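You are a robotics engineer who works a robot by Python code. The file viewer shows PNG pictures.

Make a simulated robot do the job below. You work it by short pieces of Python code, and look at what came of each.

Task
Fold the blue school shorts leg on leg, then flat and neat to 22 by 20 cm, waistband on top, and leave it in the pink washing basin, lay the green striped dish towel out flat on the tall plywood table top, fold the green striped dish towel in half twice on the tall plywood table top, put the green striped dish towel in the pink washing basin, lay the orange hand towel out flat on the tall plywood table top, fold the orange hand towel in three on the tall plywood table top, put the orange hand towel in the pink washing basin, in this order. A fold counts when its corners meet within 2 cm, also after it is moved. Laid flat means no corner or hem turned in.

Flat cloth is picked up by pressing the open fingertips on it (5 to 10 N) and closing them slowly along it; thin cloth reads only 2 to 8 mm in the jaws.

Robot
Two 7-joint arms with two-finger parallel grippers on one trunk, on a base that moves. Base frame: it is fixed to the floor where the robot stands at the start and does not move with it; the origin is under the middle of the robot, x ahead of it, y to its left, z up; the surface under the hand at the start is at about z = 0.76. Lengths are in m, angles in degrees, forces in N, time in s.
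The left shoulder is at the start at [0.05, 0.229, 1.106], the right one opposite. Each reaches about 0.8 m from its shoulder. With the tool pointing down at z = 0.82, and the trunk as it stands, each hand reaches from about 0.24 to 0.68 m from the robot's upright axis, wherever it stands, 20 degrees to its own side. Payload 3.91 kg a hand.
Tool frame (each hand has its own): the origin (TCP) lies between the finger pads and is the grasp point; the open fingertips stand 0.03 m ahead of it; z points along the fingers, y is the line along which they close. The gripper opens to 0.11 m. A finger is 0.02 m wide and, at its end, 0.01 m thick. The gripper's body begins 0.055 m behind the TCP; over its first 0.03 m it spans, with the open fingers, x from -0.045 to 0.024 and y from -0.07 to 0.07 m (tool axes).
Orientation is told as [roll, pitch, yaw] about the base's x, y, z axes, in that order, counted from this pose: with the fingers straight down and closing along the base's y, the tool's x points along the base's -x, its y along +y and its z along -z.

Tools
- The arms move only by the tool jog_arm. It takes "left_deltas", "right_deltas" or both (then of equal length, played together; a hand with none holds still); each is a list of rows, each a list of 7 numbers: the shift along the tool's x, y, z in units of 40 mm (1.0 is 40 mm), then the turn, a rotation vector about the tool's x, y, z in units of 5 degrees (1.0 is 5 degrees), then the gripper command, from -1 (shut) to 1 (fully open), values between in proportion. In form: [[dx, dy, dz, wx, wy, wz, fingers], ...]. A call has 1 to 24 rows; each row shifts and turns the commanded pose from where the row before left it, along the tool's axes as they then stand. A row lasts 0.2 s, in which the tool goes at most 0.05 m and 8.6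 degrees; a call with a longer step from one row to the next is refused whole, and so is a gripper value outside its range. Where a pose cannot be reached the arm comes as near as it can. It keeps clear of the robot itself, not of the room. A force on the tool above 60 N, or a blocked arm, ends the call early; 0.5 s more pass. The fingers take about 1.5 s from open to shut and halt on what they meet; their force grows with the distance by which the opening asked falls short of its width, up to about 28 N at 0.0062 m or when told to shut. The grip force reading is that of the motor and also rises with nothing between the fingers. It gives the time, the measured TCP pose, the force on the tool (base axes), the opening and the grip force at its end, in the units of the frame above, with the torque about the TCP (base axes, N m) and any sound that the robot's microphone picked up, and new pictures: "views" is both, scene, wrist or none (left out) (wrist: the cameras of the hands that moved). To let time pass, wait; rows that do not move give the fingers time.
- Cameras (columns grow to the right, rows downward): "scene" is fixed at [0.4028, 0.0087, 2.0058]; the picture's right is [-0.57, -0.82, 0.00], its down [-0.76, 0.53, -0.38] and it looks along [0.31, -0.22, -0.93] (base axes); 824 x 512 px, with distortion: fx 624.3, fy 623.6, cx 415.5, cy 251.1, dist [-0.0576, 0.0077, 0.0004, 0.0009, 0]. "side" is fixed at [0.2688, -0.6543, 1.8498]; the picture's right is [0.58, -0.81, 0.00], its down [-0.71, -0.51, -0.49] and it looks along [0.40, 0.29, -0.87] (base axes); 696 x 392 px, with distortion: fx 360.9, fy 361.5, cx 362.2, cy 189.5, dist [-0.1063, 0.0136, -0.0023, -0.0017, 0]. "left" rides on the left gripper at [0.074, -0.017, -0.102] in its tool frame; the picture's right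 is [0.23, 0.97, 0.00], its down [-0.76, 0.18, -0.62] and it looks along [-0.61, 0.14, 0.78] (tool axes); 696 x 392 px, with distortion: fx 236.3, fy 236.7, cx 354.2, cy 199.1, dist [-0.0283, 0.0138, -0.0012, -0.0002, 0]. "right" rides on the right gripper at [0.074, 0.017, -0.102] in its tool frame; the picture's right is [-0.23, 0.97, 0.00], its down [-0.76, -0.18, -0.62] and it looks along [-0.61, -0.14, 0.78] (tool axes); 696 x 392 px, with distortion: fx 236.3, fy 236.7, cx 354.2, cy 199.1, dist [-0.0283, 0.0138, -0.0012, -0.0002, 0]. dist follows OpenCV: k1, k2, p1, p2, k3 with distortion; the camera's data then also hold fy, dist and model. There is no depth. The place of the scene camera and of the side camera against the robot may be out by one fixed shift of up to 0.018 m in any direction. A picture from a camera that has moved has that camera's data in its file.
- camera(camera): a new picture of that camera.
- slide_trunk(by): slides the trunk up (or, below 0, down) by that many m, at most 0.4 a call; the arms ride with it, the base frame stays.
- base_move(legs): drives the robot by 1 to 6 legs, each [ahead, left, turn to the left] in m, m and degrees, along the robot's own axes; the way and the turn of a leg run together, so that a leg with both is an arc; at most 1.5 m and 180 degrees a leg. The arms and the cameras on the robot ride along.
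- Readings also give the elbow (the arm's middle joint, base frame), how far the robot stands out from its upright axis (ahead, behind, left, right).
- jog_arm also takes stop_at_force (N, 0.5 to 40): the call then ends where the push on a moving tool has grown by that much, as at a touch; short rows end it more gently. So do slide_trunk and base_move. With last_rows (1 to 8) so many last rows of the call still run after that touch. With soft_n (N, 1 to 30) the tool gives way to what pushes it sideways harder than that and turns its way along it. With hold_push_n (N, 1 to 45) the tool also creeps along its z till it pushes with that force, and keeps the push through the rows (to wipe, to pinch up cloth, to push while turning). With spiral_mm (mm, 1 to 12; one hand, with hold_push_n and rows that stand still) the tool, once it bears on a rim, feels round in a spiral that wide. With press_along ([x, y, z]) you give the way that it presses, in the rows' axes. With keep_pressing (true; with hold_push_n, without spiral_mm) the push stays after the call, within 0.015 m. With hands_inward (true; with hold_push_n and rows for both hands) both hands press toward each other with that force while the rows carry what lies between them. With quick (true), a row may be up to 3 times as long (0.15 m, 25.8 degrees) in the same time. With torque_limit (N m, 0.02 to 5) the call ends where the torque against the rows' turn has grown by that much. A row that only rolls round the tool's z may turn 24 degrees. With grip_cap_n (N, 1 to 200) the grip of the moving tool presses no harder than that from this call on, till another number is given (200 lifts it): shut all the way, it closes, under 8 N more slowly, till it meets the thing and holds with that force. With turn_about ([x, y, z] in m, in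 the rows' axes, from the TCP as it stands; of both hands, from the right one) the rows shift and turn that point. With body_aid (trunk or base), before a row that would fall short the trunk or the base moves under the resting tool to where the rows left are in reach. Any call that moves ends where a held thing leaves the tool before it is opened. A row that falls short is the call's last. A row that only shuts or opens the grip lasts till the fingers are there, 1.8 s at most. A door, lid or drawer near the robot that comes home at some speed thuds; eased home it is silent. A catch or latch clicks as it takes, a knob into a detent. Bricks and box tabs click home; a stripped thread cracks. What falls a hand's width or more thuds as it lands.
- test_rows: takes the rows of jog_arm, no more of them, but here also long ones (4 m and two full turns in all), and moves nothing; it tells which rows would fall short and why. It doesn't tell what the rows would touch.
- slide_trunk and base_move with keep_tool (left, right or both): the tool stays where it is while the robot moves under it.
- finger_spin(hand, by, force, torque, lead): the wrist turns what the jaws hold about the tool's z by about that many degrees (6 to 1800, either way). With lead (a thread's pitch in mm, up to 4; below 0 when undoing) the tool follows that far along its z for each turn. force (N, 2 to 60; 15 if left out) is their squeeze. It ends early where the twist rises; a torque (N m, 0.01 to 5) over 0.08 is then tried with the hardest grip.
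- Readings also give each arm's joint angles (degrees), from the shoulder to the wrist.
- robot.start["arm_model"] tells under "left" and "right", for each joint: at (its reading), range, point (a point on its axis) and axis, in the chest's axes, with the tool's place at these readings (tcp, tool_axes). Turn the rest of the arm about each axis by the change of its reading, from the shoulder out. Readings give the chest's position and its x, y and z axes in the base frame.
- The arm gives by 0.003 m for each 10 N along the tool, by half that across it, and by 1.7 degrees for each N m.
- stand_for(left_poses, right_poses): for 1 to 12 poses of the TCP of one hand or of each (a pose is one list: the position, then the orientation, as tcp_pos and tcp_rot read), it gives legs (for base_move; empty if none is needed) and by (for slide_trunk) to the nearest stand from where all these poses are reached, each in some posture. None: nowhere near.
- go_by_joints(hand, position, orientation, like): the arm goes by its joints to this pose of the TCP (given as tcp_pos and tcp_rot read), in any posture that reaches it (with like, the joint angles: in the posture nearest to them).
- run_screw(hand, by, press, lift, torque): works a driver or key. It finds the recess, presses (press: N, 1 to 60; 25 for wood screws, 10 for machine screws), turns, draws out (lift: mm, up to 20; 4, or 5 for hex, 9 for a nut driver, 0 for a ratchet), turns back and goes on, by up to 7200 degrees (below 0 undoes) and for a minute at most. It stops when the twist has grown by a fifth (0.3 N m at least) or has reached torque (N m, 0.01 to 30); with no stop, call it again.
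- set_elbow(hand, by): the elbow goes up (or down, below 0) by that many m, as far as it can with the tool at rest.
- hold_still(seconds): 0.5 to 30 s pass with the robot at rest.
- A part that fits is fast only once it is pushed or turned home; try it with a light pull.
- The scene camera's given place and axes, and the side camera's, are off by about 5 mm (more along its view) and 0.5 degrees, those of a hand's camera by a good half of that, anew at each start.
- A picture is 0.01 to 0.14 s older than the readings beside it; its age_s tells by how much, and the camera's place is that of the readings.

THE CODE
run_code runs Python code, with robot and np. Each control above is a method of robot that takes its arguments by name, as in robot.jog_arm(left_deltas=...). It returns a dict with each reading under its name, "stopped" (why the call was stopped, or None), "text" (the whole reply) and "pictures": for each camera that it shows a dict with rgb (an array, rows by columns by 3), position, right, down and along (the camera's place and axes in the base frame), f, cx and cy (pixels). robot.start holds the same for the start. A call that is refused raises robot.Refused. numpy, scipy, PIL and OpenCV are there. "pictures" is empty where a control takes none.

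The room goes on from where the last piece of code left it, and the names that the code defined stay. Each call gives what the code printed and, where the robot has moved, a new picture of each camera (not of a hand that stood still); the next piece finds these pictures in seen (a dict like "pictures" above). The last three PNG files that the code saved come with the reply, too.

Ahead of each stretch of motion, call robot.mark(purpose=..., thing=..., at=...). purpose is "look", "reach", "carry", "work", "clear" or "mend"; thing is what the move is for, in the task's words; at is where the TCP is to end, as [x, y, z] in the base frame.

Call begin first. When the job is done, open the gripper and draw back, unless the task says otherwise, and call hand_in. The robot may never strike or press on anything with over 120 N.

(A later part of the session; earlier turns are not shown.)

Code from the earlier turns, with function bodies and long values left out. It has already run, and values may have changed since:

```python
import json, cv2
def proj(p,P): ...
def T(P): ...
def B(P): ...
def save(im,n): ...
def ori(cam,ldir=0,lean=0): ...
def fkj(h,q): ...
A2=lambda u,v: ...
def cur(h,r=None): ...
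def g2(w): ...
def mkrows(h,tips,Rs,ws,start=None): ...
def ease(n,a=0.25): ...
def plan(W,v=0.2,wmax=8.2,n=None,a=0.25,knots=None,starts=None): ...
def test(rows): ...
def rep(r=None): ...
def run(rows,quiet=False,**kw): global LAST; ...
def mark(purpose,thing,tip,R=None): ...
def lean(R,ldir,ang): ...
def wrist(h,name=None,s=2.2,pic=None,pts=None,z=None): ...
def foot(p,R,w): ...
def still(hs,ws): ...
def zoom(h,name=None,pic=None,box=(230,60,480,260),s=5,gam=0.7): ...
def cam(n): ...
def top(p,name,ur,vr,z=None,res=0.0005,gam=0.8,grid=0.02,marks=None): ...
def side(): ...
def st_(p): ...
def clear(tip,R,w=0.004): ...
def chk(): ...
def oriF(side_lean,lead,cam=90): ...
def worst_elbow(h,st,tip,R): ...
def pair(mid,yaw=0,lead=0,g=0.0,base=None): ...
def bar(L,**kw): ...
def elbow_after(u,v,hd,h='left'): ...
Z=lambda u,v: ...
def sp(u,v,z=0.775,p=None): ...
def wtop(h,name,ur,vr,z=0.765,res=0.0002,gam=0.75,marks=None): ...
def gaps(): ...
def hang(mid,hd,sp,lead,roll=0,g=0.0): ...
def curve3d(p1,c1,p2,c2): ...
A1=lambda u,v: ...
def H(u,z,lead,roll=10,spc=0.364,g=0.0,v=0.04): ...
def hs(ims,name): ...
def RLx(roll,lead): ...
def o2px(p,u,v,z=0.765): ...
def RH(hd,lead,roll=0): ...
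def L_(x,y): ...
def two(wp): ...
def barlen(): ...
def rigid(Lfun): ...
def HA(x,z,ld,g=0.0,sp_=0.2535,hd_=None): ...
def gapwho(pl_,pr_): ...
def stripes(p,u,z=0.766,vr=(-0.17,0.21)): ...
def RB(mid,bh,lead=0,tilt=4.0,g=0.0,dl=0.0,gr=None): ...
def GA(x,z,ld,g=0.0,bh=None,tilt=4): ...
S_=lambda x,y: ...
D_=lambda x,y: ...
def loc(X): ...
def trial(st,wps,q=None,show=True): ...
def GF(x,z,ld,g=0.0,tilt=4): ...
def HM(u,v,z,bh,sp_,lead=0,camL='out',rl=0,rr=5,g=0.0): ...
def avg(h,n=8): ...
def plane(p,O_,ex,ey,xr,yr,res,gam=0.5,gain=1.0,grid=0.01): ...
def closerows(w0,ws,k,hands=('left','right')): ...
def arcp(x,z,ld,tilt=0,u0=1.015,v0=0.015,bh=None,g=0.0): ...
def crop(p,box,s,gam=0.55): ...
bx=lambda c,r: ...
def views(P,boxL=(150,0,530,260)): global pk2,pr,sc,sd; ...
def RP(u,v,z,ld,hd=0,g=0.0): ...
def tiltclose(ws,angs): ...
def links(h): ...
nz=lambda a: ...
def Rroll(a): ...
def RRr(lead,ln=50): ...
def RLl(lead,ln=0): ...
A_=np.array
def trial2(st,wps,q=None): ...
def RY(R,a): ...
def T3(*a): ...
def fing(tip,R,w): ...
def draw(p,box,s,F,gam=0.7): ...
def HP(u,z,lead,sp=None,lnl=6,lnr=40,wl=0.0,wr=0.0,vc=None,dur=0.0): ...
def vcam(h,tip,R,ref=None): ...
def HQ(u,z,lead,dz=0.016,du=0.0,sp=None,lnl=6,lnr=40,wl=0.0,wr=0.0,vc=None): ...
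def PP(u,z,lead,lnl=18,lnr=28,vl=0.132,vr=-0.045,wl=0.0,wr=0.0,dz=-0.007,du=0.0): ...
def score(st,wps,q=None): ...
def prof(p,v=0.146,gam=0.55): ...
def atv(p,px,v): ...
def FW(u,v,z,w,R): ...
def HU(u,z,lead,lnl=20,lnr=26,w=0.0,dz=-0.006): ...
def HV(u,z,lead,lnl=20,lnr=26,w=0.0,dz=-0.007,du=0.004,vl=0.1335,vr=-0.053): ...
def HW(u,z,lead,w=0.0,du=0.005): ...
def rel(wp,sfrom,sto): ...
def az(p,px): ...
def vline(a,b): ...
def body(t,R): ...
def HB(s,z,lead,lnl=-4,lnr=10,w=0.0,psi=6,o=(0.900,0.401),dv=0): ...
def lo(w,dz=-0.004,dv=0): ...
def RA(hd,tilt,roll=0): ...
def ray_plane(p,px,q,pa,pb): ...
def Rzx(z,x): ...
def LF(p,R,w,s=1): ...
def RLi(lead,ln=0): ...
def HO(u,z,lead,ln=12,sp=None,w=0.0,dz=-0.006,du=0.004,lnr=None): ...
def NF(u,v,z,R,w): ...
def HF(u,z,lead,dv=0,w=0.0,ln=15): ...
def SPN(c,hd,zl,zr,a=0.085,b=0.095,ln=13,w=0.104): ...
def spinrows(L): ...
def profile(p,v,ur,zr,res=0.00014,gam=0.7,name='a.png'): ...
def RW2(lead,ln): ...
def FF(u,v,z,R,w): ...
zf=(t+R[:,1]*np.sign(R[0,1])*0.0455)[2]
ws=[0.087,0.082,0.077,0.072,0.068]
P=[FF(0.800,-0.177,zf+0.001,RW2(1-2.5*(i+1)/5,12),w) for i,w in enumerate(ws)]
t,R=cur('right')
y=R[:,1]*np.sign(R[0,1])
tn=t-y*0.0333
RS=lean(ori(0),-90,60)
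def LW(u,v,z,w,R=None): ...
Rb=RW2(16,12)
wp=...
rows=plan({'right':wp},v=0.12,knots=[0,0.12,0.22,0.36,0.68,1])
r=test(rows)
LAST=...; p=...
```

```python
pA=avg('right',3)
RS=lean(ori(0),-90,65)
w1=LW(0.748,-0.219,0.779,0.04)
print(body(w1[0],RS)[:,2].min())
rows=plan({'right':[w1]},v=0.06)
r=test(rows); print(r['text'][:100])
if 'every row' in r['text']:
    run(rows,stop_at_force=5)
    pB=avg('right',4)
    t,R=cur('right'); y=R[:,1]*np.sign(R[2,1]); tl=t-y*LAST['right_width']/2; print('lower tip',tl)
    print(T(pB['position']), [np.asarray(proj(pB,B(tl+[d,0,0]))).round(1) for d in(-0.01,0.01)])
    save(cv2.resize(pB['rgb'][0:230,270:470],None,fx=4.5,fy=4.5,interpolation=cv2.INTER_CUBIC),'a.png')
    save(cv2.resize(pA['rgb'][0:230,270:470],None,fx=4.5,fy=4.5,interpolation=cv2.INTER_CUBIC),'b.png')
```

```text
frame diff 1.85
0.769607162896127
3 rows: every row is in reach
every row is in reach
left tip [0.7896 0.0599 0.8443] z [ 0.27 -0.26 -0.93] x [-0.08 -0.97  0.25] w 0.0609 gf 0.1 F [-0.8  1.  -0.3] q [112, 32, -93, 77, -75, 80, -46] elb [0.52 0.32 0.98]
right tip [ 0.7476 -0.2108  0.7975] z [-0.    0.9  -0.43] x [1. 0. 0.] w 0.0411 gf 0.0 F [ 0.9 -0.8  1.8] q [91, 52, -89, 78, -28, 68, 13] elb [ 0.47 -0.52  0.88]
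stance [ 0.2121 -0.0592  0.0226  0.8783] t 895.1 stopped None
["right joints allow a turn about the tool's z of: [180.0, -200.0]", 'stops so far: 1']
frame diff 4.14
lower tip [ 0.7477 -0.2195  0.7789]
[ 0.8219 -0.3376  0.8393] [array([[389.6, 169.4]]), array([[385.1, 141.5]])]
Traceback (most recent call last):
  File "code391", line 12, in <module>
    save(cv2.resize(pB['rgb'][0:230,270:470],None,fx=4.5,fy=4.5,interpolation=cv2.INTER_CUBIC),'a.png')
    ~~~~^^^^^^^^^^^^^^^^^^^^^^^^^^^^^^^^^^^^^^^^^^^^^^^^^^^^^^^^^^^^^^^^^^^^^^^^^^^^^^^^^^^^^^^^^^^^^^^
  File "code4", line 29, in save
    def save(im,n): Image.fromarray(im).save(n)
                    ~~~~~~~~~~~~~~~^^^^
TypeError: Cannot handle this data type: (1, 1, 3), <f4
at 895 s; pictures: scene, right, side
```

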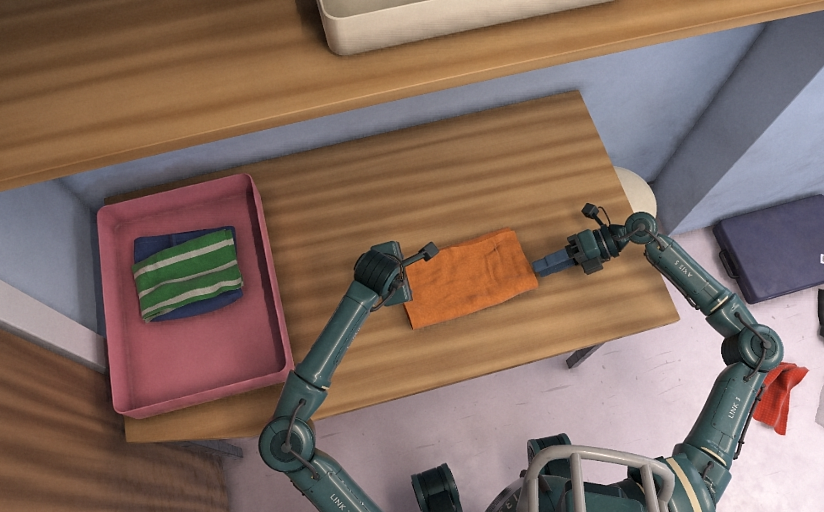

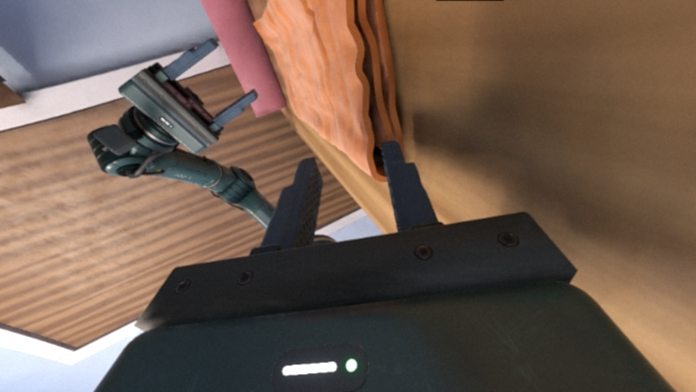

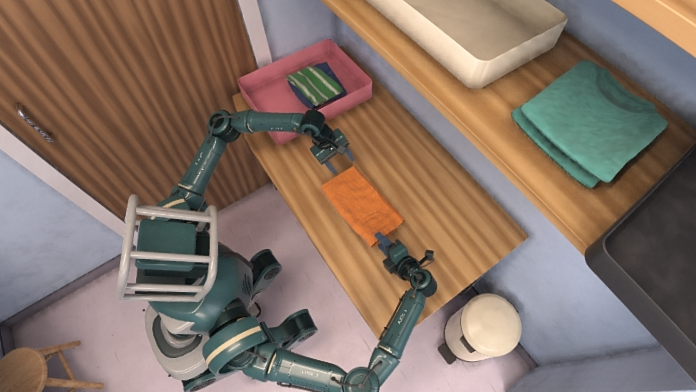

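```python
ims=[]
for v in(-0.204,-0.210):
    for p in(pA,pB):
        ims.append(profile(p,v,(0.70,0.86),(0.75,0.795),res=0.00016,name='c.png'))
save(np.vstack(ims),'c.png')
```

```text
at 895 s; pictures: c.png
```

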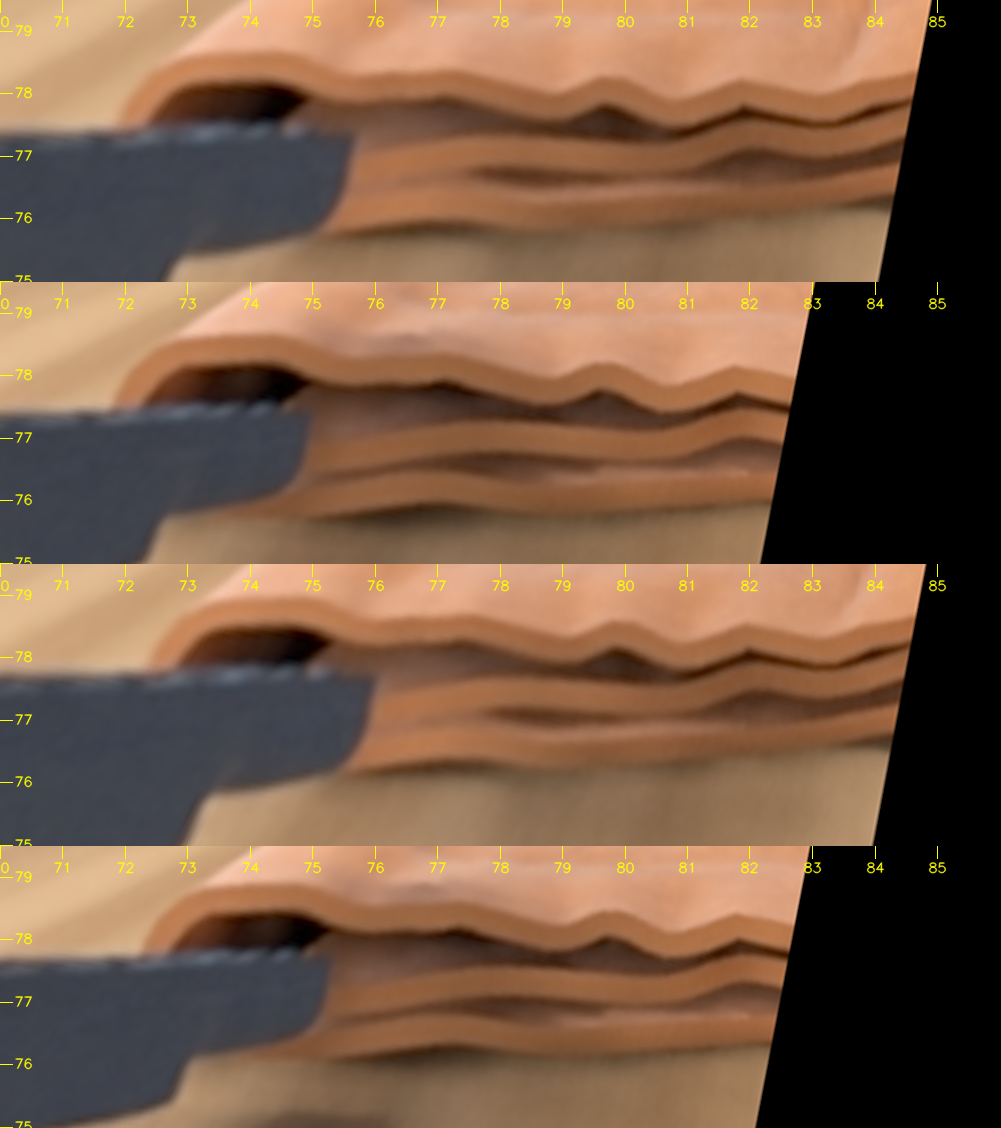

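```python
wp=[LW(0.743,-0.211,0.7772,0.04),LW(0.743,-0.202,0.7772,0.04),LW(0.744,-0.192,0.780,0.04)]
rows=plan({'right':wp},v=0.025)
run(rows,stop_at_force=4)
pB=avg('right',3)
profile(pB,-0.204,(0.70,0.86),(0.75,0.81),res=0.00016,name='c.png')
```

```text
left tip [0.7896 0.0598 0.8443] z [ 0.27 -0.26 -0.93] x [-0.08 -0.97  0.25] w 0.0609 gf 0.1 F [-0.7  1.1 -0.4] q [112, 32, -93, 77, -75, 80, -46] elb [0.52 0.32 0.98]
right tip [ 0.7441 -0.1834  0.7978] z [-0.    0.91 -0.42] x [1. 0. 0.] w 0.0411 gf 0.0 F [ 0.8 -0.8  1.7] q [90, 51, -88, 80, -29, 64, 15] elb [ 0.47 -0.52  0.88]
stance [ 0.2121 -0.0592  0.0226  0.8783] t 896.9 stopped None
["right joints allow a turn about the tool's z of: [180.0, -200.0]", 'stops so far: 1']
frame diff 1.67
at 897 s; pictures: scene, right, side, c.png
```

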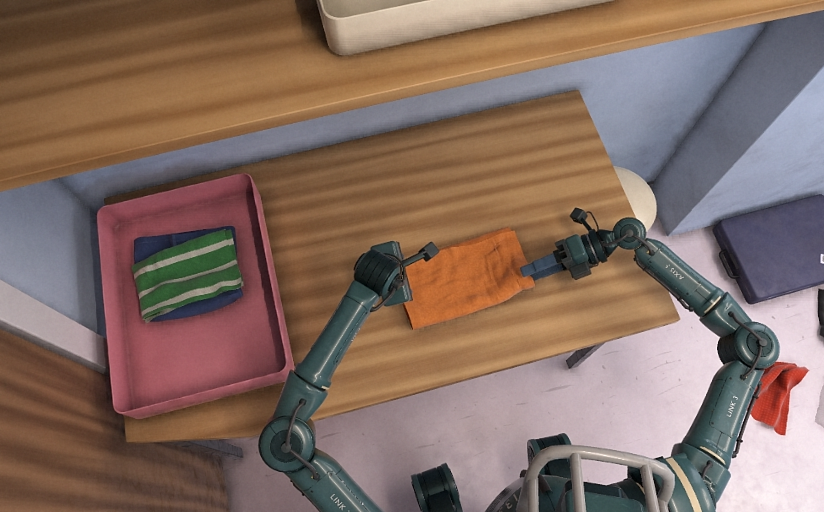

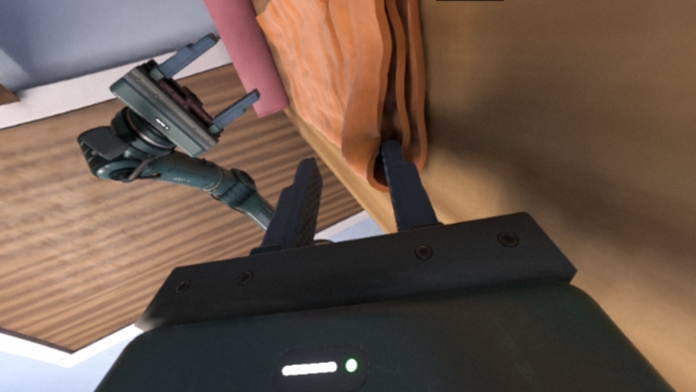

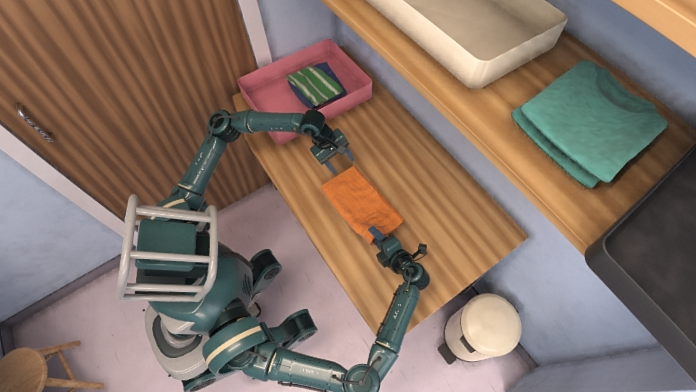

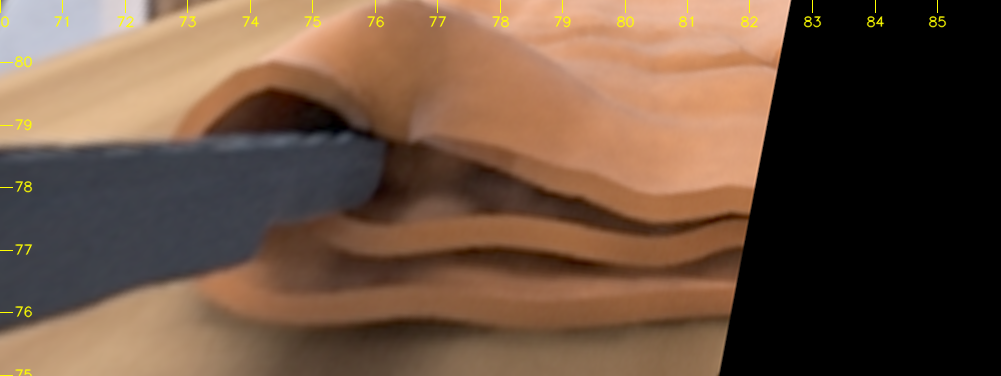

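```python
def zoom(p,y0,y1,x0,x1,k,name,gam=0.7):
    im=cv2.resize(np.asarray(p['rgb'],np.float32)[y0:y1,x0:x1],None,fx=k,fy=k,interpolation=cv2.INTER_CUBIC)
    im=(255*np.clip(im/255,0,1)**gam).astype(np.uint8); save(im,name); return im
zoom(pB,40,220,310,450,6,'a.png')
top(avg('scene',4),'b.png',(0.68,0.90),(-0.26,-0.06),z=0.78,res=0.00025)
top(avg('side',4),'c.png',(0.68,0.90),(-0.26,-0.06),z=0.78,res=0.0004)
```

```text
frame diff 1.63
frame diff 0.81
at 897 s; pictures: a.png, b.png, c.png
```

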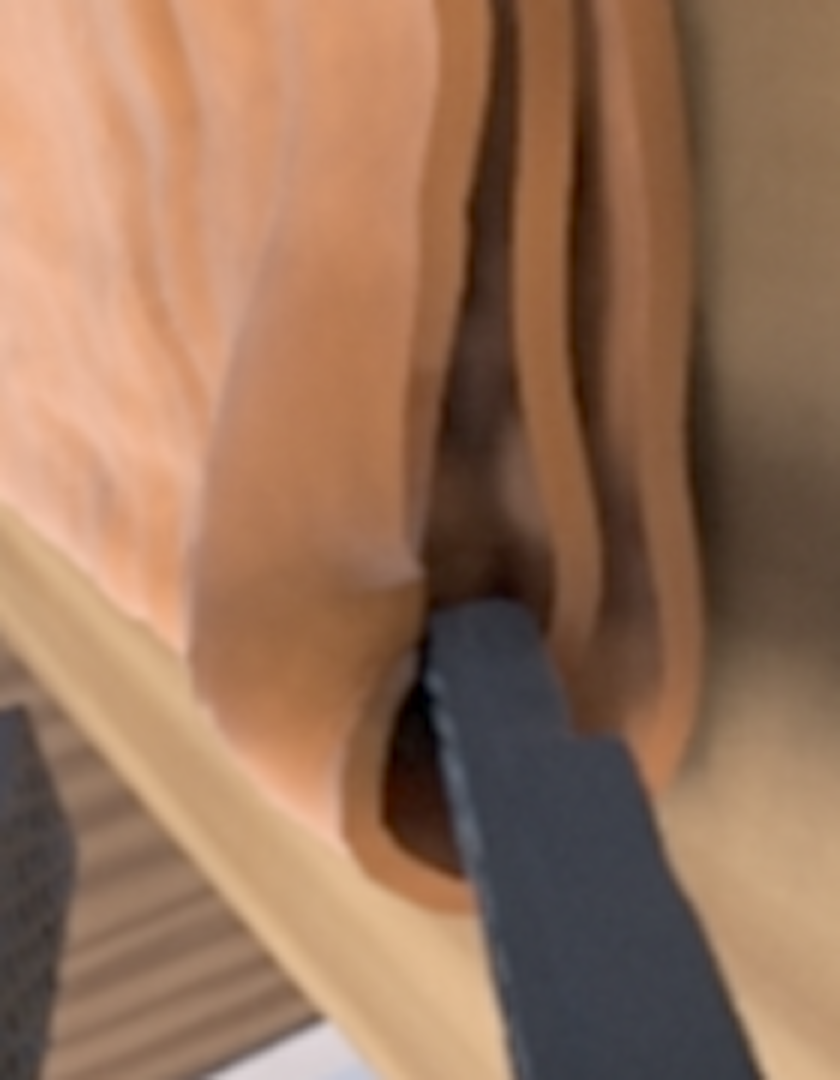

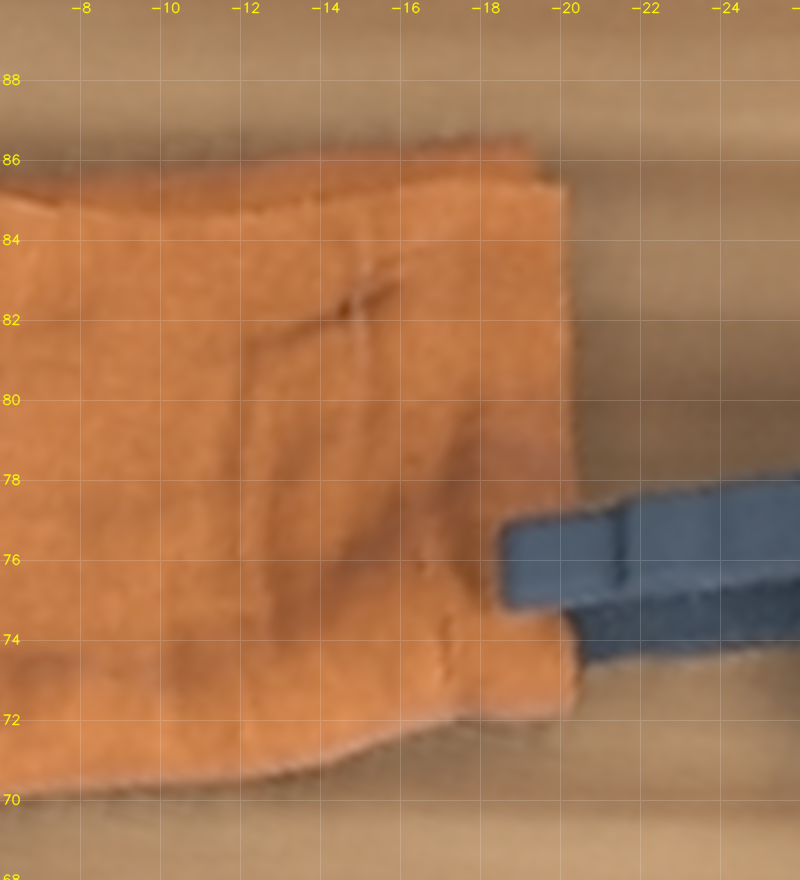

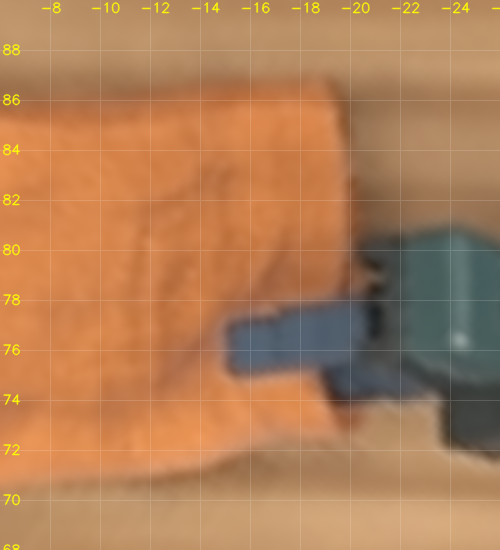

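```python
wp=[LW(0.741,-0.193,0.786,0.04),LW(0.738,-0.197,0.788,0.04)]
rows=plan({'right':wp},v=0.025)
run(rows,stop_at_force=4)
pB=avg('right',3)
zoom(pB,40,220,310,450,5,'a.png')
profile(pB,-0.204,(0.70,0.86),(0.75,0.815),res=0.00016,name='c.png')
```

```text
left tip [0.7896 0.0599 0.8443] z [ 0.27 -0.26 -0.93] x [-0.08 -0.97  0.25] w 0.0609 gf 0.0 F [-0.9  1.1 -0.5] q [112, 32, -93, 77, -75, 80, -46] elb [0.52 0.32 0.98]
right tip [ 0.738  -0.1881  0.8064] z [-0.    0.91 -0.42] x [ 1.    0.   -0.01] w 0.0411 gf 0.1 F [ 1.  -0.8  1.7] q [92, 52, -88, 82, -29, 65, 17] elb [ 0.47 -0.52  0.88]
stance [ 0.2121 -0.0592  0.028   0.8783] t 898.0 stopped None
["right joints allow a turn about the tool's z of: [180.0, -200.0]", 'stops so far: 1']
frame diff 8.4
at 898 s; pictures: scene, right, side, a.png, c.png
```

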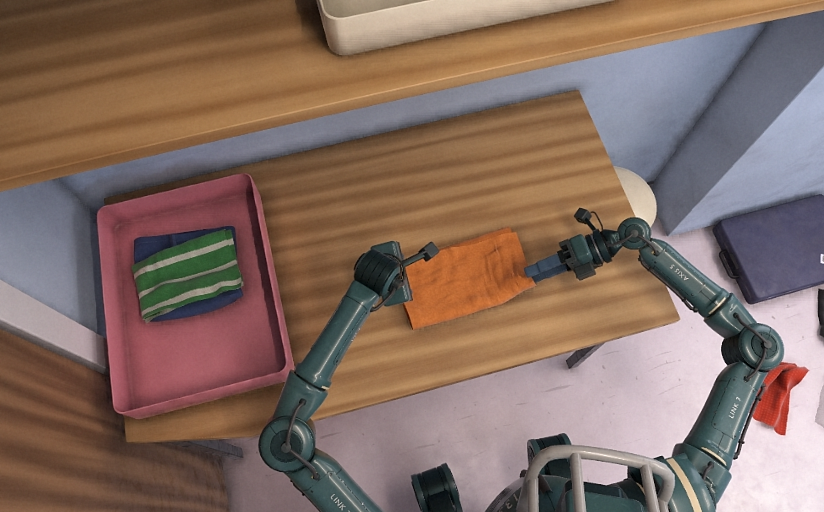

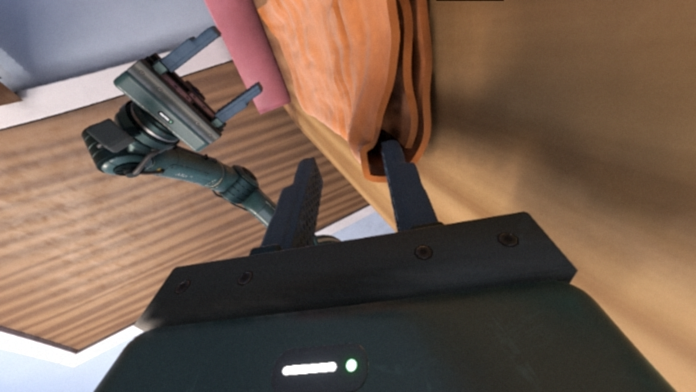

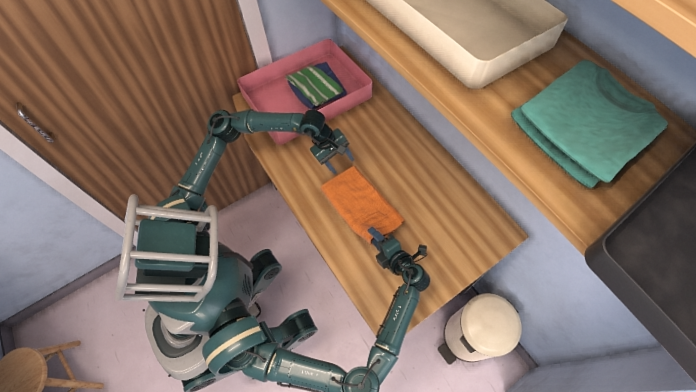

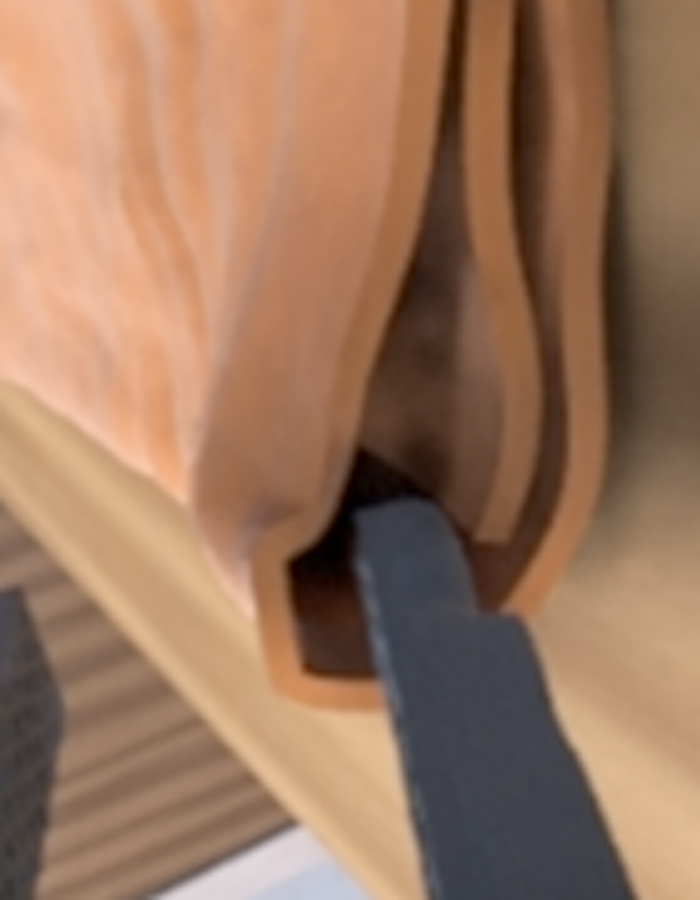

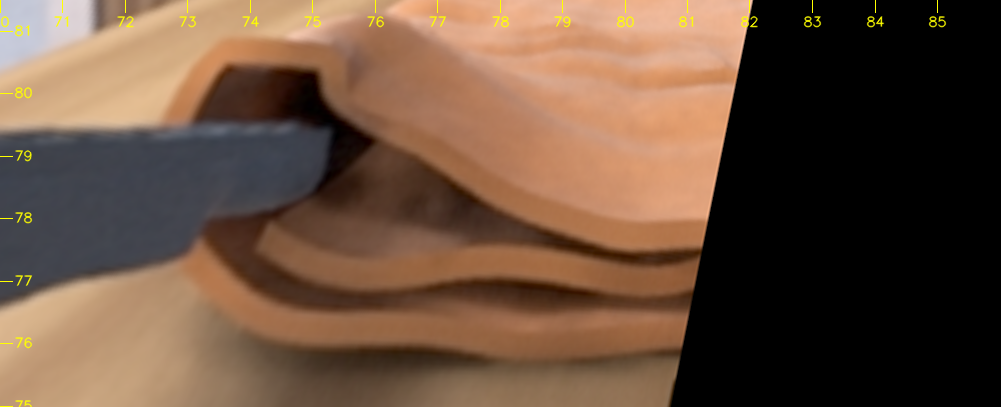

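```python
wp=[LW(0.739,-0.192,0.7835,0.04),LW(0.742,-0.178,0.782,0.04)]
rows=plan({'right':wp},v=0.03)
run(rows,stop_at_force=4)
pB=avg('right',3)
zoom(pB,20,220,300,460,5,'a.png')
top(avg('scene',4),'b.png',(0.68,0.90),(-0.26,-0.06),z=0.78,res=0.0003)
```

```text
left tip [0.7896 0.06   0.8441] z [ 0.27 -0.26 -0.93] x [-0.08 -0.97  0.25] w 0.0609 gf 0.1 F [-0.5  0.9 -0.2] q [111, 32, -93, 78, -75, 80, -46] elb [0.52 0.32 0.98]
right tip [ 0.7421 -0.1701  0.7999] z [-0.    0.91 -0.42] x [1. 0. 0.] w 0.0411 gf 0.1 F [ 0.8 -0.5  1.8] q [90, 50, -88, 82, -30, 62, 16] elb [ 0.48 -0.51  0.88]
stance [ 0.2123 -0.0593  0.0226  0.8835] t 899.3 stopped None
["right joints allow a turn about the tool's z of: [180.0, -200.0]", 'stops so far: 1']
frame diff 4.25
frame diff 1.63
at 899 s; pictures: scene, right, side, a.png, b.png
```

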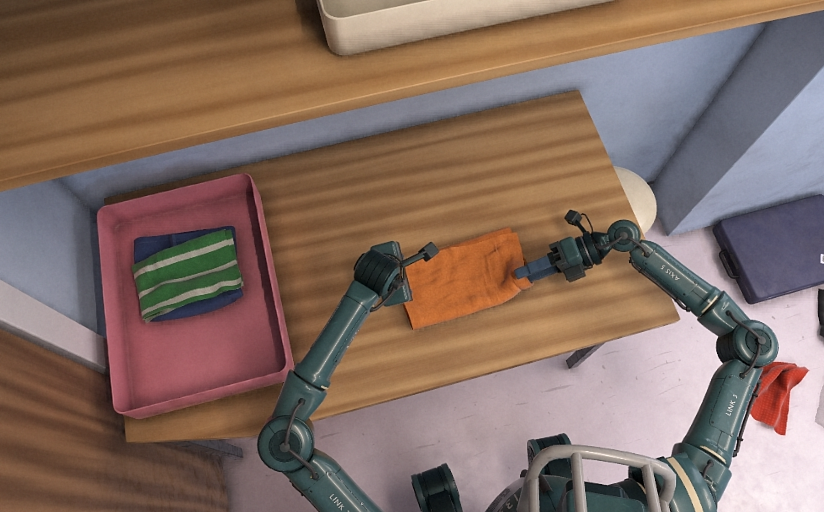

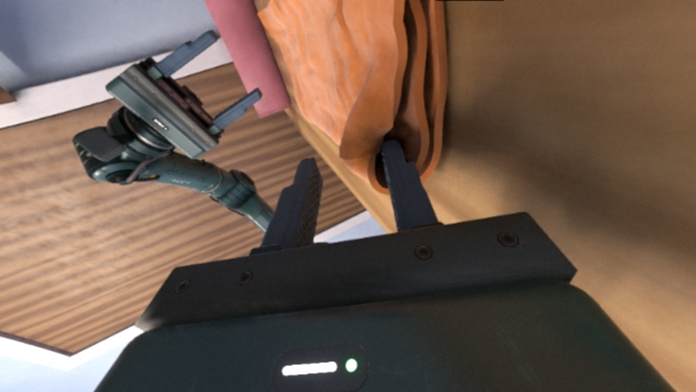

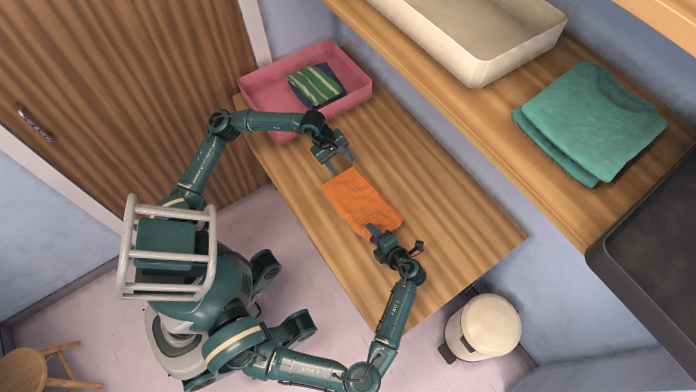

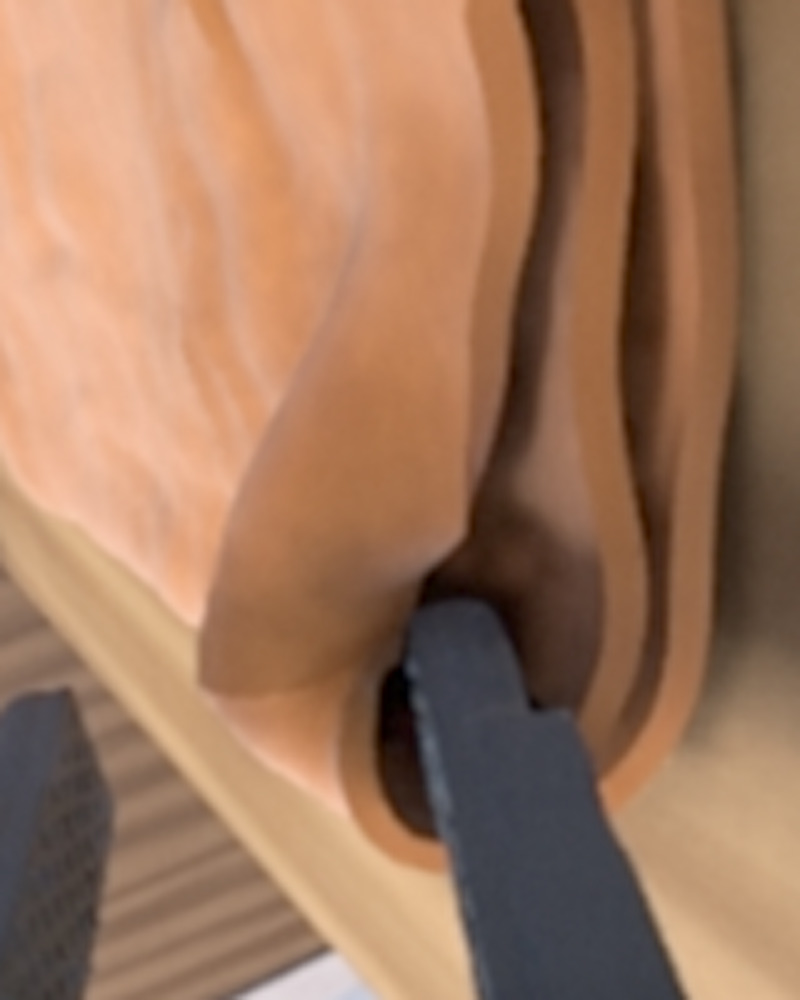

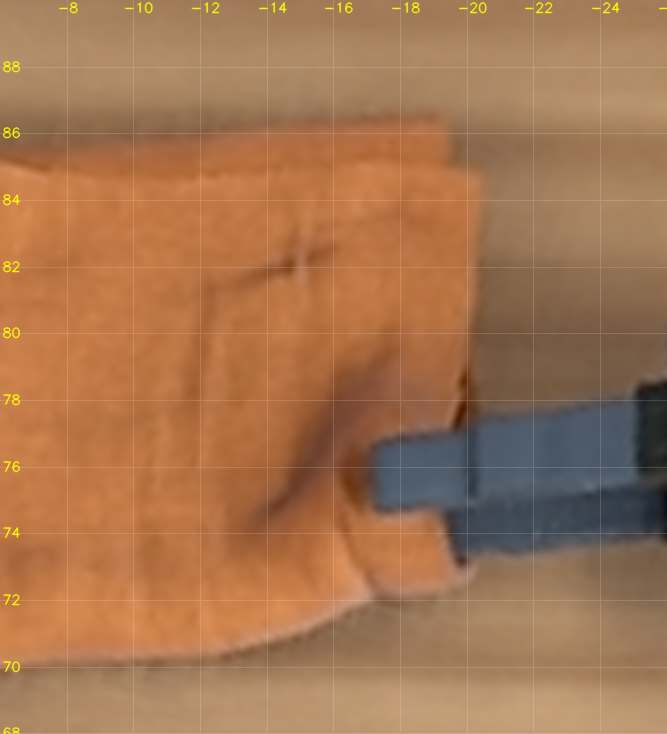

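```python
RS2=lean(ori(0),-90,58)
wp=[LW(0.744,-0.203,0.783,0.04),LW(0.750,-0.224,0.785,0.04),LW(0.79,-0.232,0.783,0.036,RS2),LW(0.838,-0.226,0.773,0.032,RS2)]
mark('mend','orange hand towel',wp[-1][0],RS2)
rows=plan({'right':wp},v=0.07)
r=test(rows); print(r['text'][:100]); print(min(body(t,R)[:,2].min() for t,R in zip(*plan.tr['right'][:2])))
if 'every row' in r['text']:
    run(rows)
    pB=avg('right',4)
    zoom(pB,40,260,290,470,4.5,'a.png')
    top(avg('scene',4),'b.png',(0.68,0.90),(-0.26,-0.06),z=0.776,res=0.0003)
    profile(pB,-0.200,(0.76,0.90),(0.75,0.80),res=0.00014,name='c.png')
```

```text
12 rows: every row is in reach
every row is in reach
0.7721030742738859
left tip [0.7897 0.0598 0.8442] z [ 0.27 -0.26 -0.93] x [-0.08 -0.97  0.25] w 0.0609 gf 0.1 F [-0.6  1.  -0.2] q [112, 32, -93, 78, -75, 80, -46] elb [0.52 0.32 0.98]
right tip [ 0.8371 -0.2173  0.7864] z [ 0.    0.85 -0.53] x [ 1. -0. -0.] w 0.032 gf 0.0 F [ 1.2 -0.5  1.7] q [91, 31, -88, 40, -34, 83, 7] elb [ 0.54 -0.43  0.89]
stance [ 0.2124 -0.0593  0.028   0.8835] t 902.0 stopped None
["right joints allow a turn about the tool's z of: [180.0, -180.0]", 'stops so far: 1']
frame diff 5.75
frame diff 1.63
at 902 s; pictures: scene, right, side, a.png, b.png, c.png
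```

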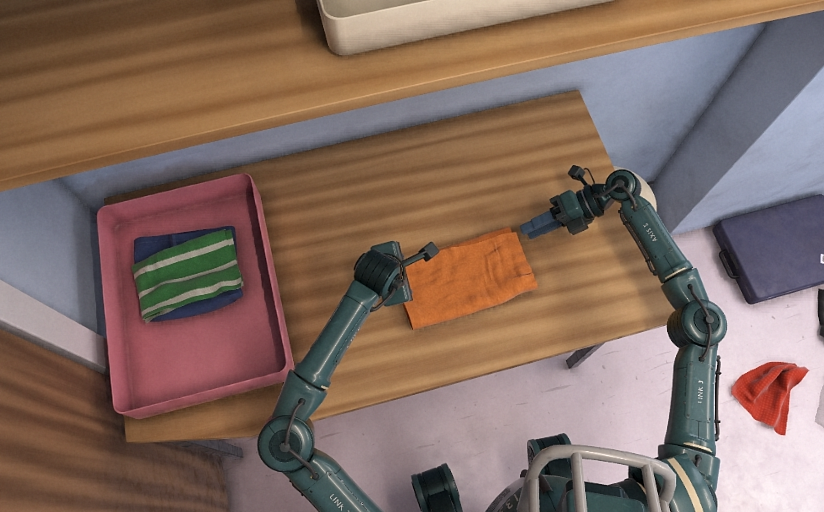

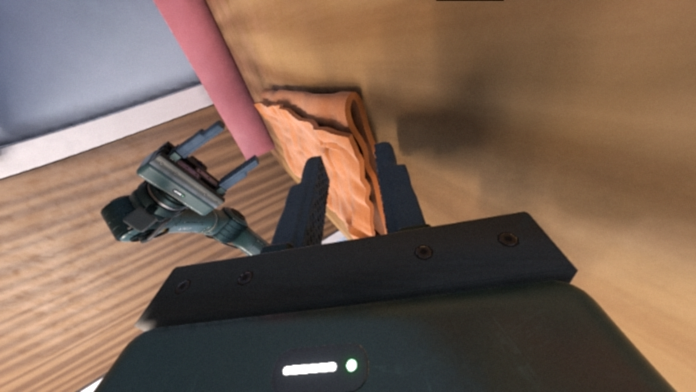

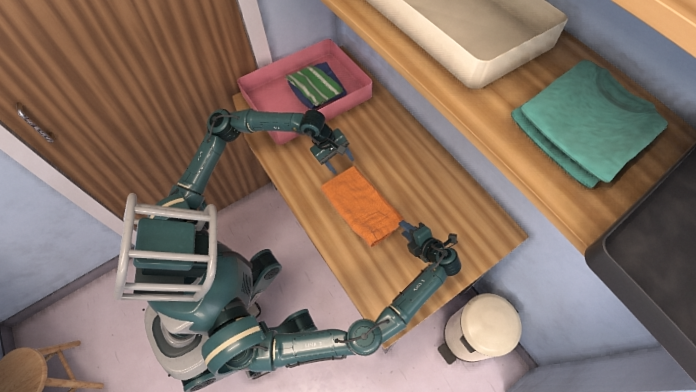

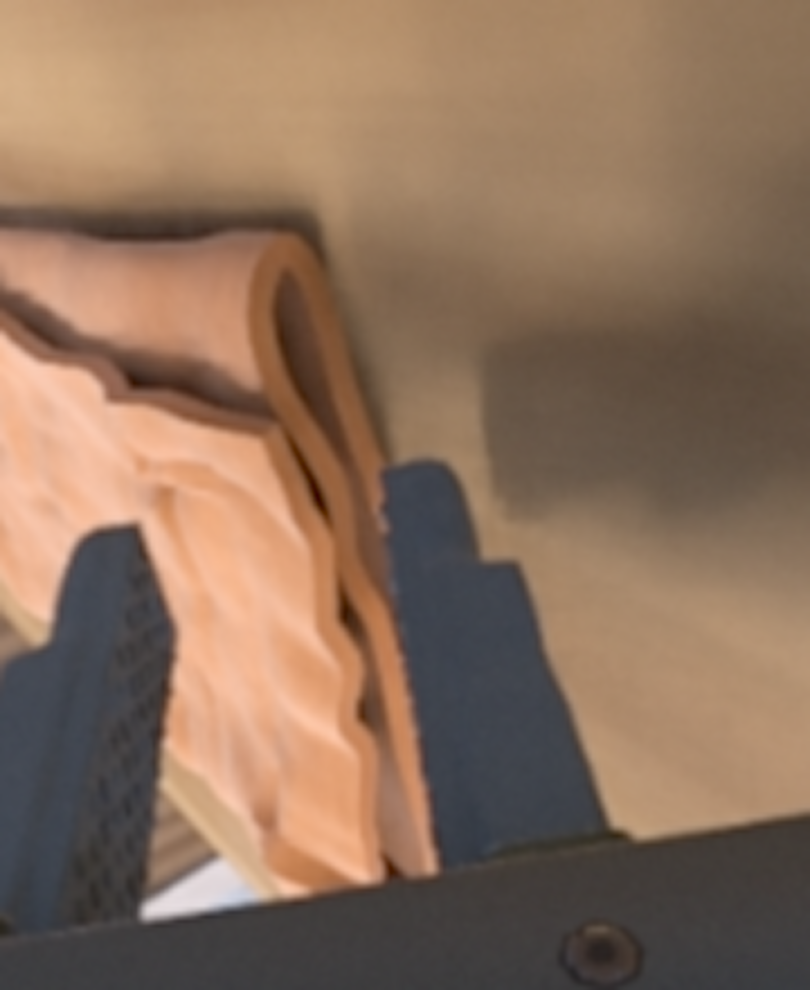

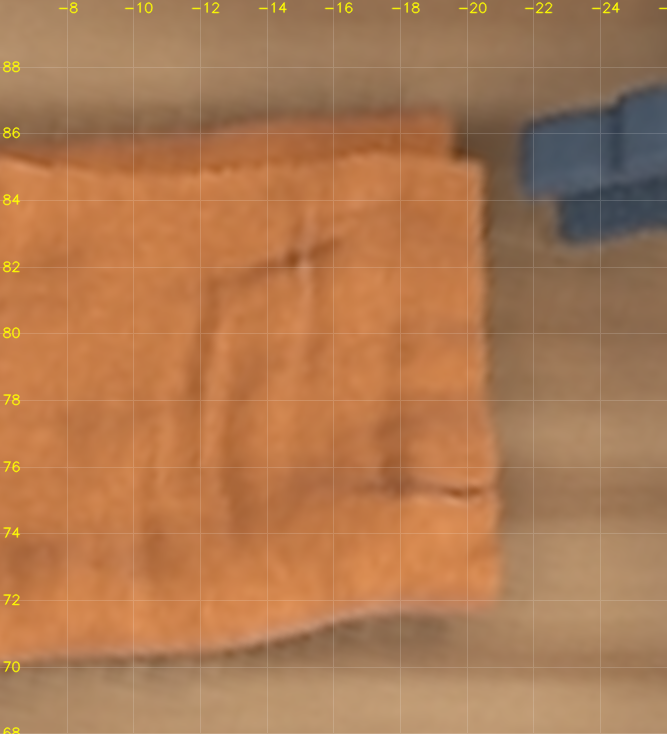

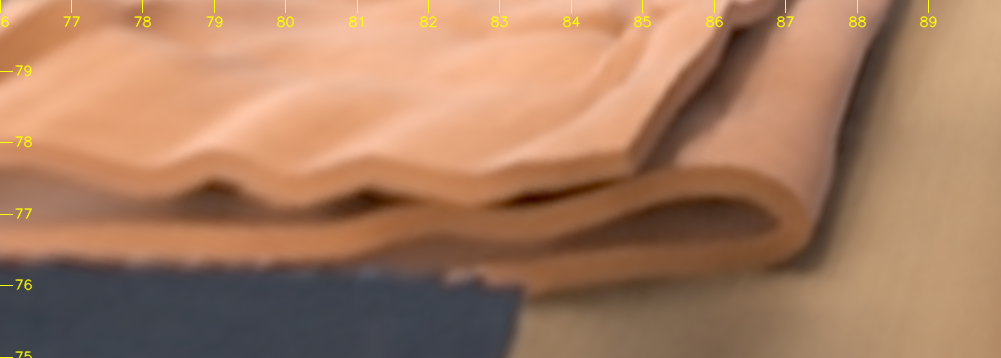

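```python
R0s=lean(ori(0),-90,2)
def IF(u,v,z,w,R=None):
    R=R0s if R is None else R
    y=R[:,1]*np.sign(R[1,1]); return (A_([u,v,z])-y*w/2,R,w)
wp=[(A_([0.836,-0.205,0.802]),lean(ori(0),-90,30),0.04),IF(0.836,-0.172,0.790,0.04),IF(0.836,-0.172,0.7735,0.04)]
mark('mend','orange hand towel',wp[-1][0],R0s)
rows=plan({'right':wp},v=0.07)
r=test(rows); print(r['text'][:100])
if 'every row' in r['text']:
    run(rows)
    pB=avg('right',4)
    zoom(pB,70,260,270,470,4.5,'a.png')
def profv(p,u,vr,zr,res=0.0001,gam=0.7,name='a.png'):
    vs=np.arange(vr[0],vr[1],res); zs=np.arange(zr[1],zr[0],-res); V,Z=np.meshgrid(vs,zs); P=np.c_[np.full(V.size,u),V.ravel(),Z.ravel()]
    uv=np.asarray(proj(p,B(P))).reshape(*V.shape,2).astype(np.float32)
    im=cv2.remap(p['rgb'].astype(np.float32),uv[...,0],uv[...,1],cv2.INTER_CUBIC); im=(255*np.clip(im/255,0,1)**gam).astype(np.uint8)
    for v in np.arange(np.ceil(vr[0]*100),vr[1]*100): x=int((v/100-vr[0])/res); cv2.line(im,(x,0),(x,12),(255,255,0),1); cv2.putText(im,'%d'%v,(x-9,26),0,0.45,(255,255,0),1,cv2.LINE_AA)
    for z in np.arange(np.ceil(zr[0]*100),zr[1]*100): y=int((zr[1]-z/100)/res); cv2.line(im,(0,y),(12,y),(255,255,0),1); cv2.putText(im,'%d'%z,(14,y+4),0,0.45,(255,255,0),1,cv2.LINE_AA)
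    save(im,name); return im
profv(pB,0.848,(-0.235,-0.135),(0.73,0.82),res=0.00013,name='b.png')
```

```text
10 rows: every row is in reach
every row is in reach
left tip [0.7896 0.0599 0.8442] z [ 0.27 -0.26 -0.93] x [-0.08 -0.97  0.25] w 0.0609 gf 0.1 F [-0.6  1.  -0.4] q [112, 32, -93, 78, -75, 80, -46] elb [0.52 0.32 0.98]
right tip [ 0.8363 -0.1922  0.773 ] z [ 0.    0.03 -1.  ] x [ 1. -0.  0.] w 0.0394 gf 0.0 F [ 0.2  0.1 -0.8] q [108, 8, -114, 38, -61, 91, 26] elb [ 0.56 -0.32  0.97]
stance [ 0.2123 -0.0593  0.028   0.8831] t 904.4 stopped None
["right joints allow a turn about the tool's z of: [150.0, -200.0]", 'stops so far: 1']
frame diff 1.47
at 904 s; pictures: scene, right, side, a.png, b.png
```

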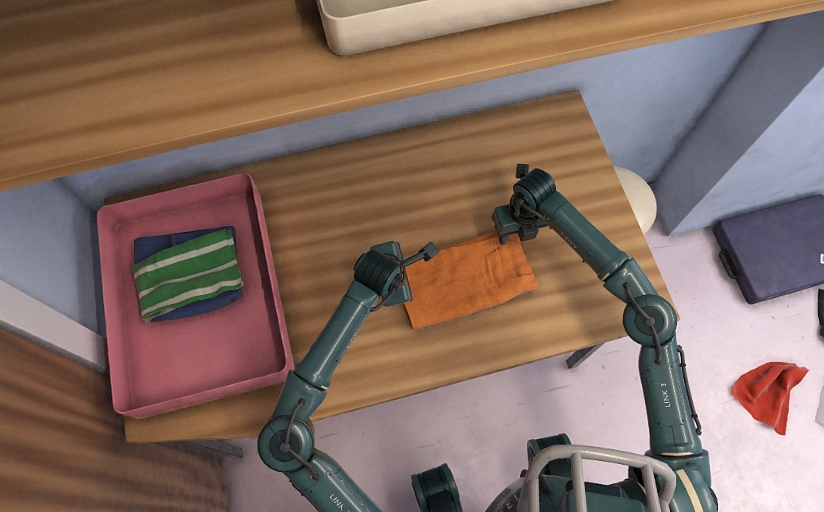

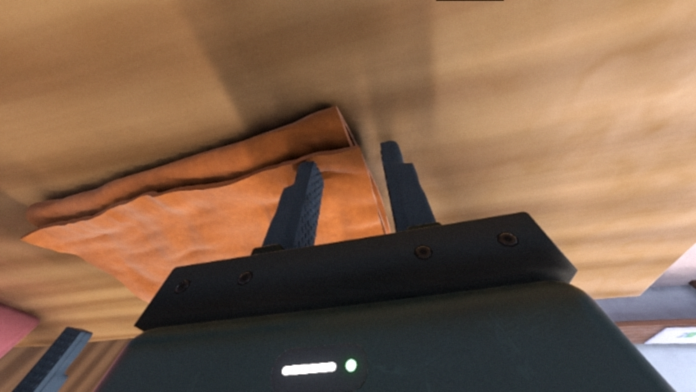

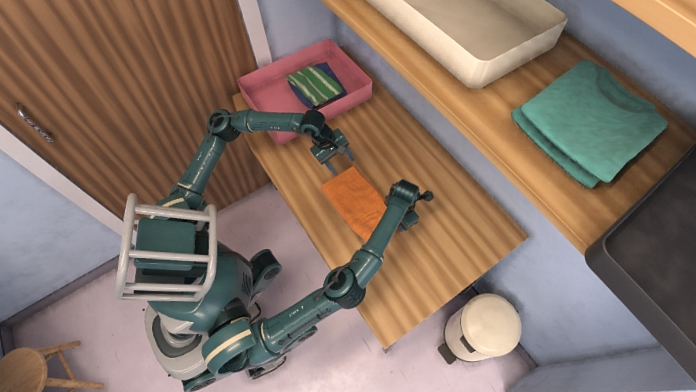

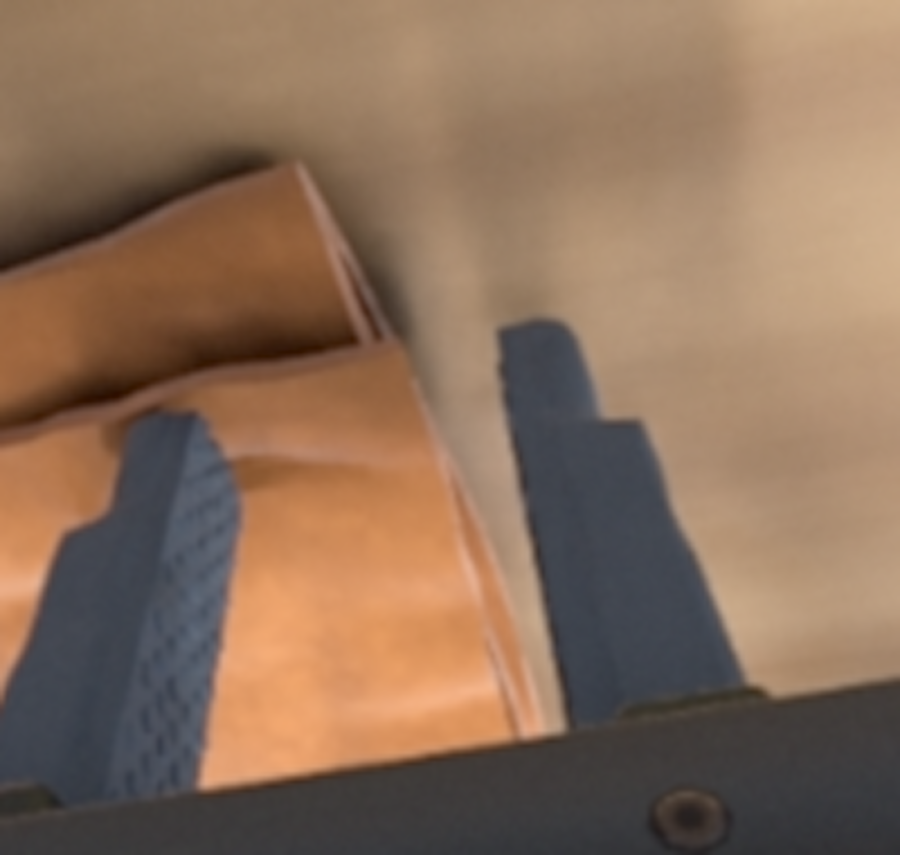

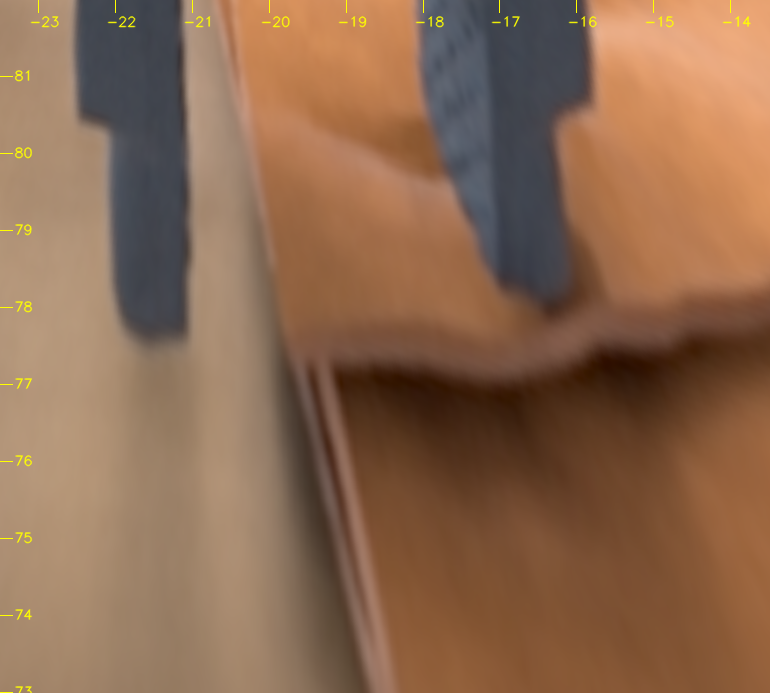

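```python
ws=[0.033,0.027,0.022,0.017,0.012]; zs=[0.7735,0.7735,0.7755,0.7770,0.7775]
P=[IF(0.836,-0.172,z,w) for z,w in zip(zs,ws)]
rows={'right':mkrows('right',np.array([p[0] for p in P]),np.array([p[1] for p in P]),np.array(ws))}
run(rows)
pB=avg('right',4)
zoom(pB,70,260,270,470,4.5,'a.png')
profv(pB,0.848,(-0.235,-0.135),(0.73,0.82),res=0.00013,name='b.png')
```

```text
left tip [0.7896 0.0598 0.8443] z [ 0.27 -0.26 -0.93] x [-0.08 -0.97  0.25] w 0.0609 gf 0.0 F [-0.4  0.9 -0.4] q [112, 32, -93, 78, -75, 80, -46] elb [0.52 0.32 0.98]
right tip [ 0.8363 -0.1781  0.7775] z [-0.    0.04 -1.  ] x [ 1. -0. -0.] w 0.0105 gf 0.2 F [-0.1  0.1 -0.9] q [108, 6, -113, 34, -61, 92, 26] elb [ 0.56 -0.3   0.97]
stance [ 0.2123 -0.0593  0.0226  0.8831] t 905.9 stopped None
["right joints allow a turn about the tool's z of: [150.0, -200.0]", 'stops so far: 1']
frame diff 1.3
at 906 s; pictures: scene, right, side, a.png, b.png
```

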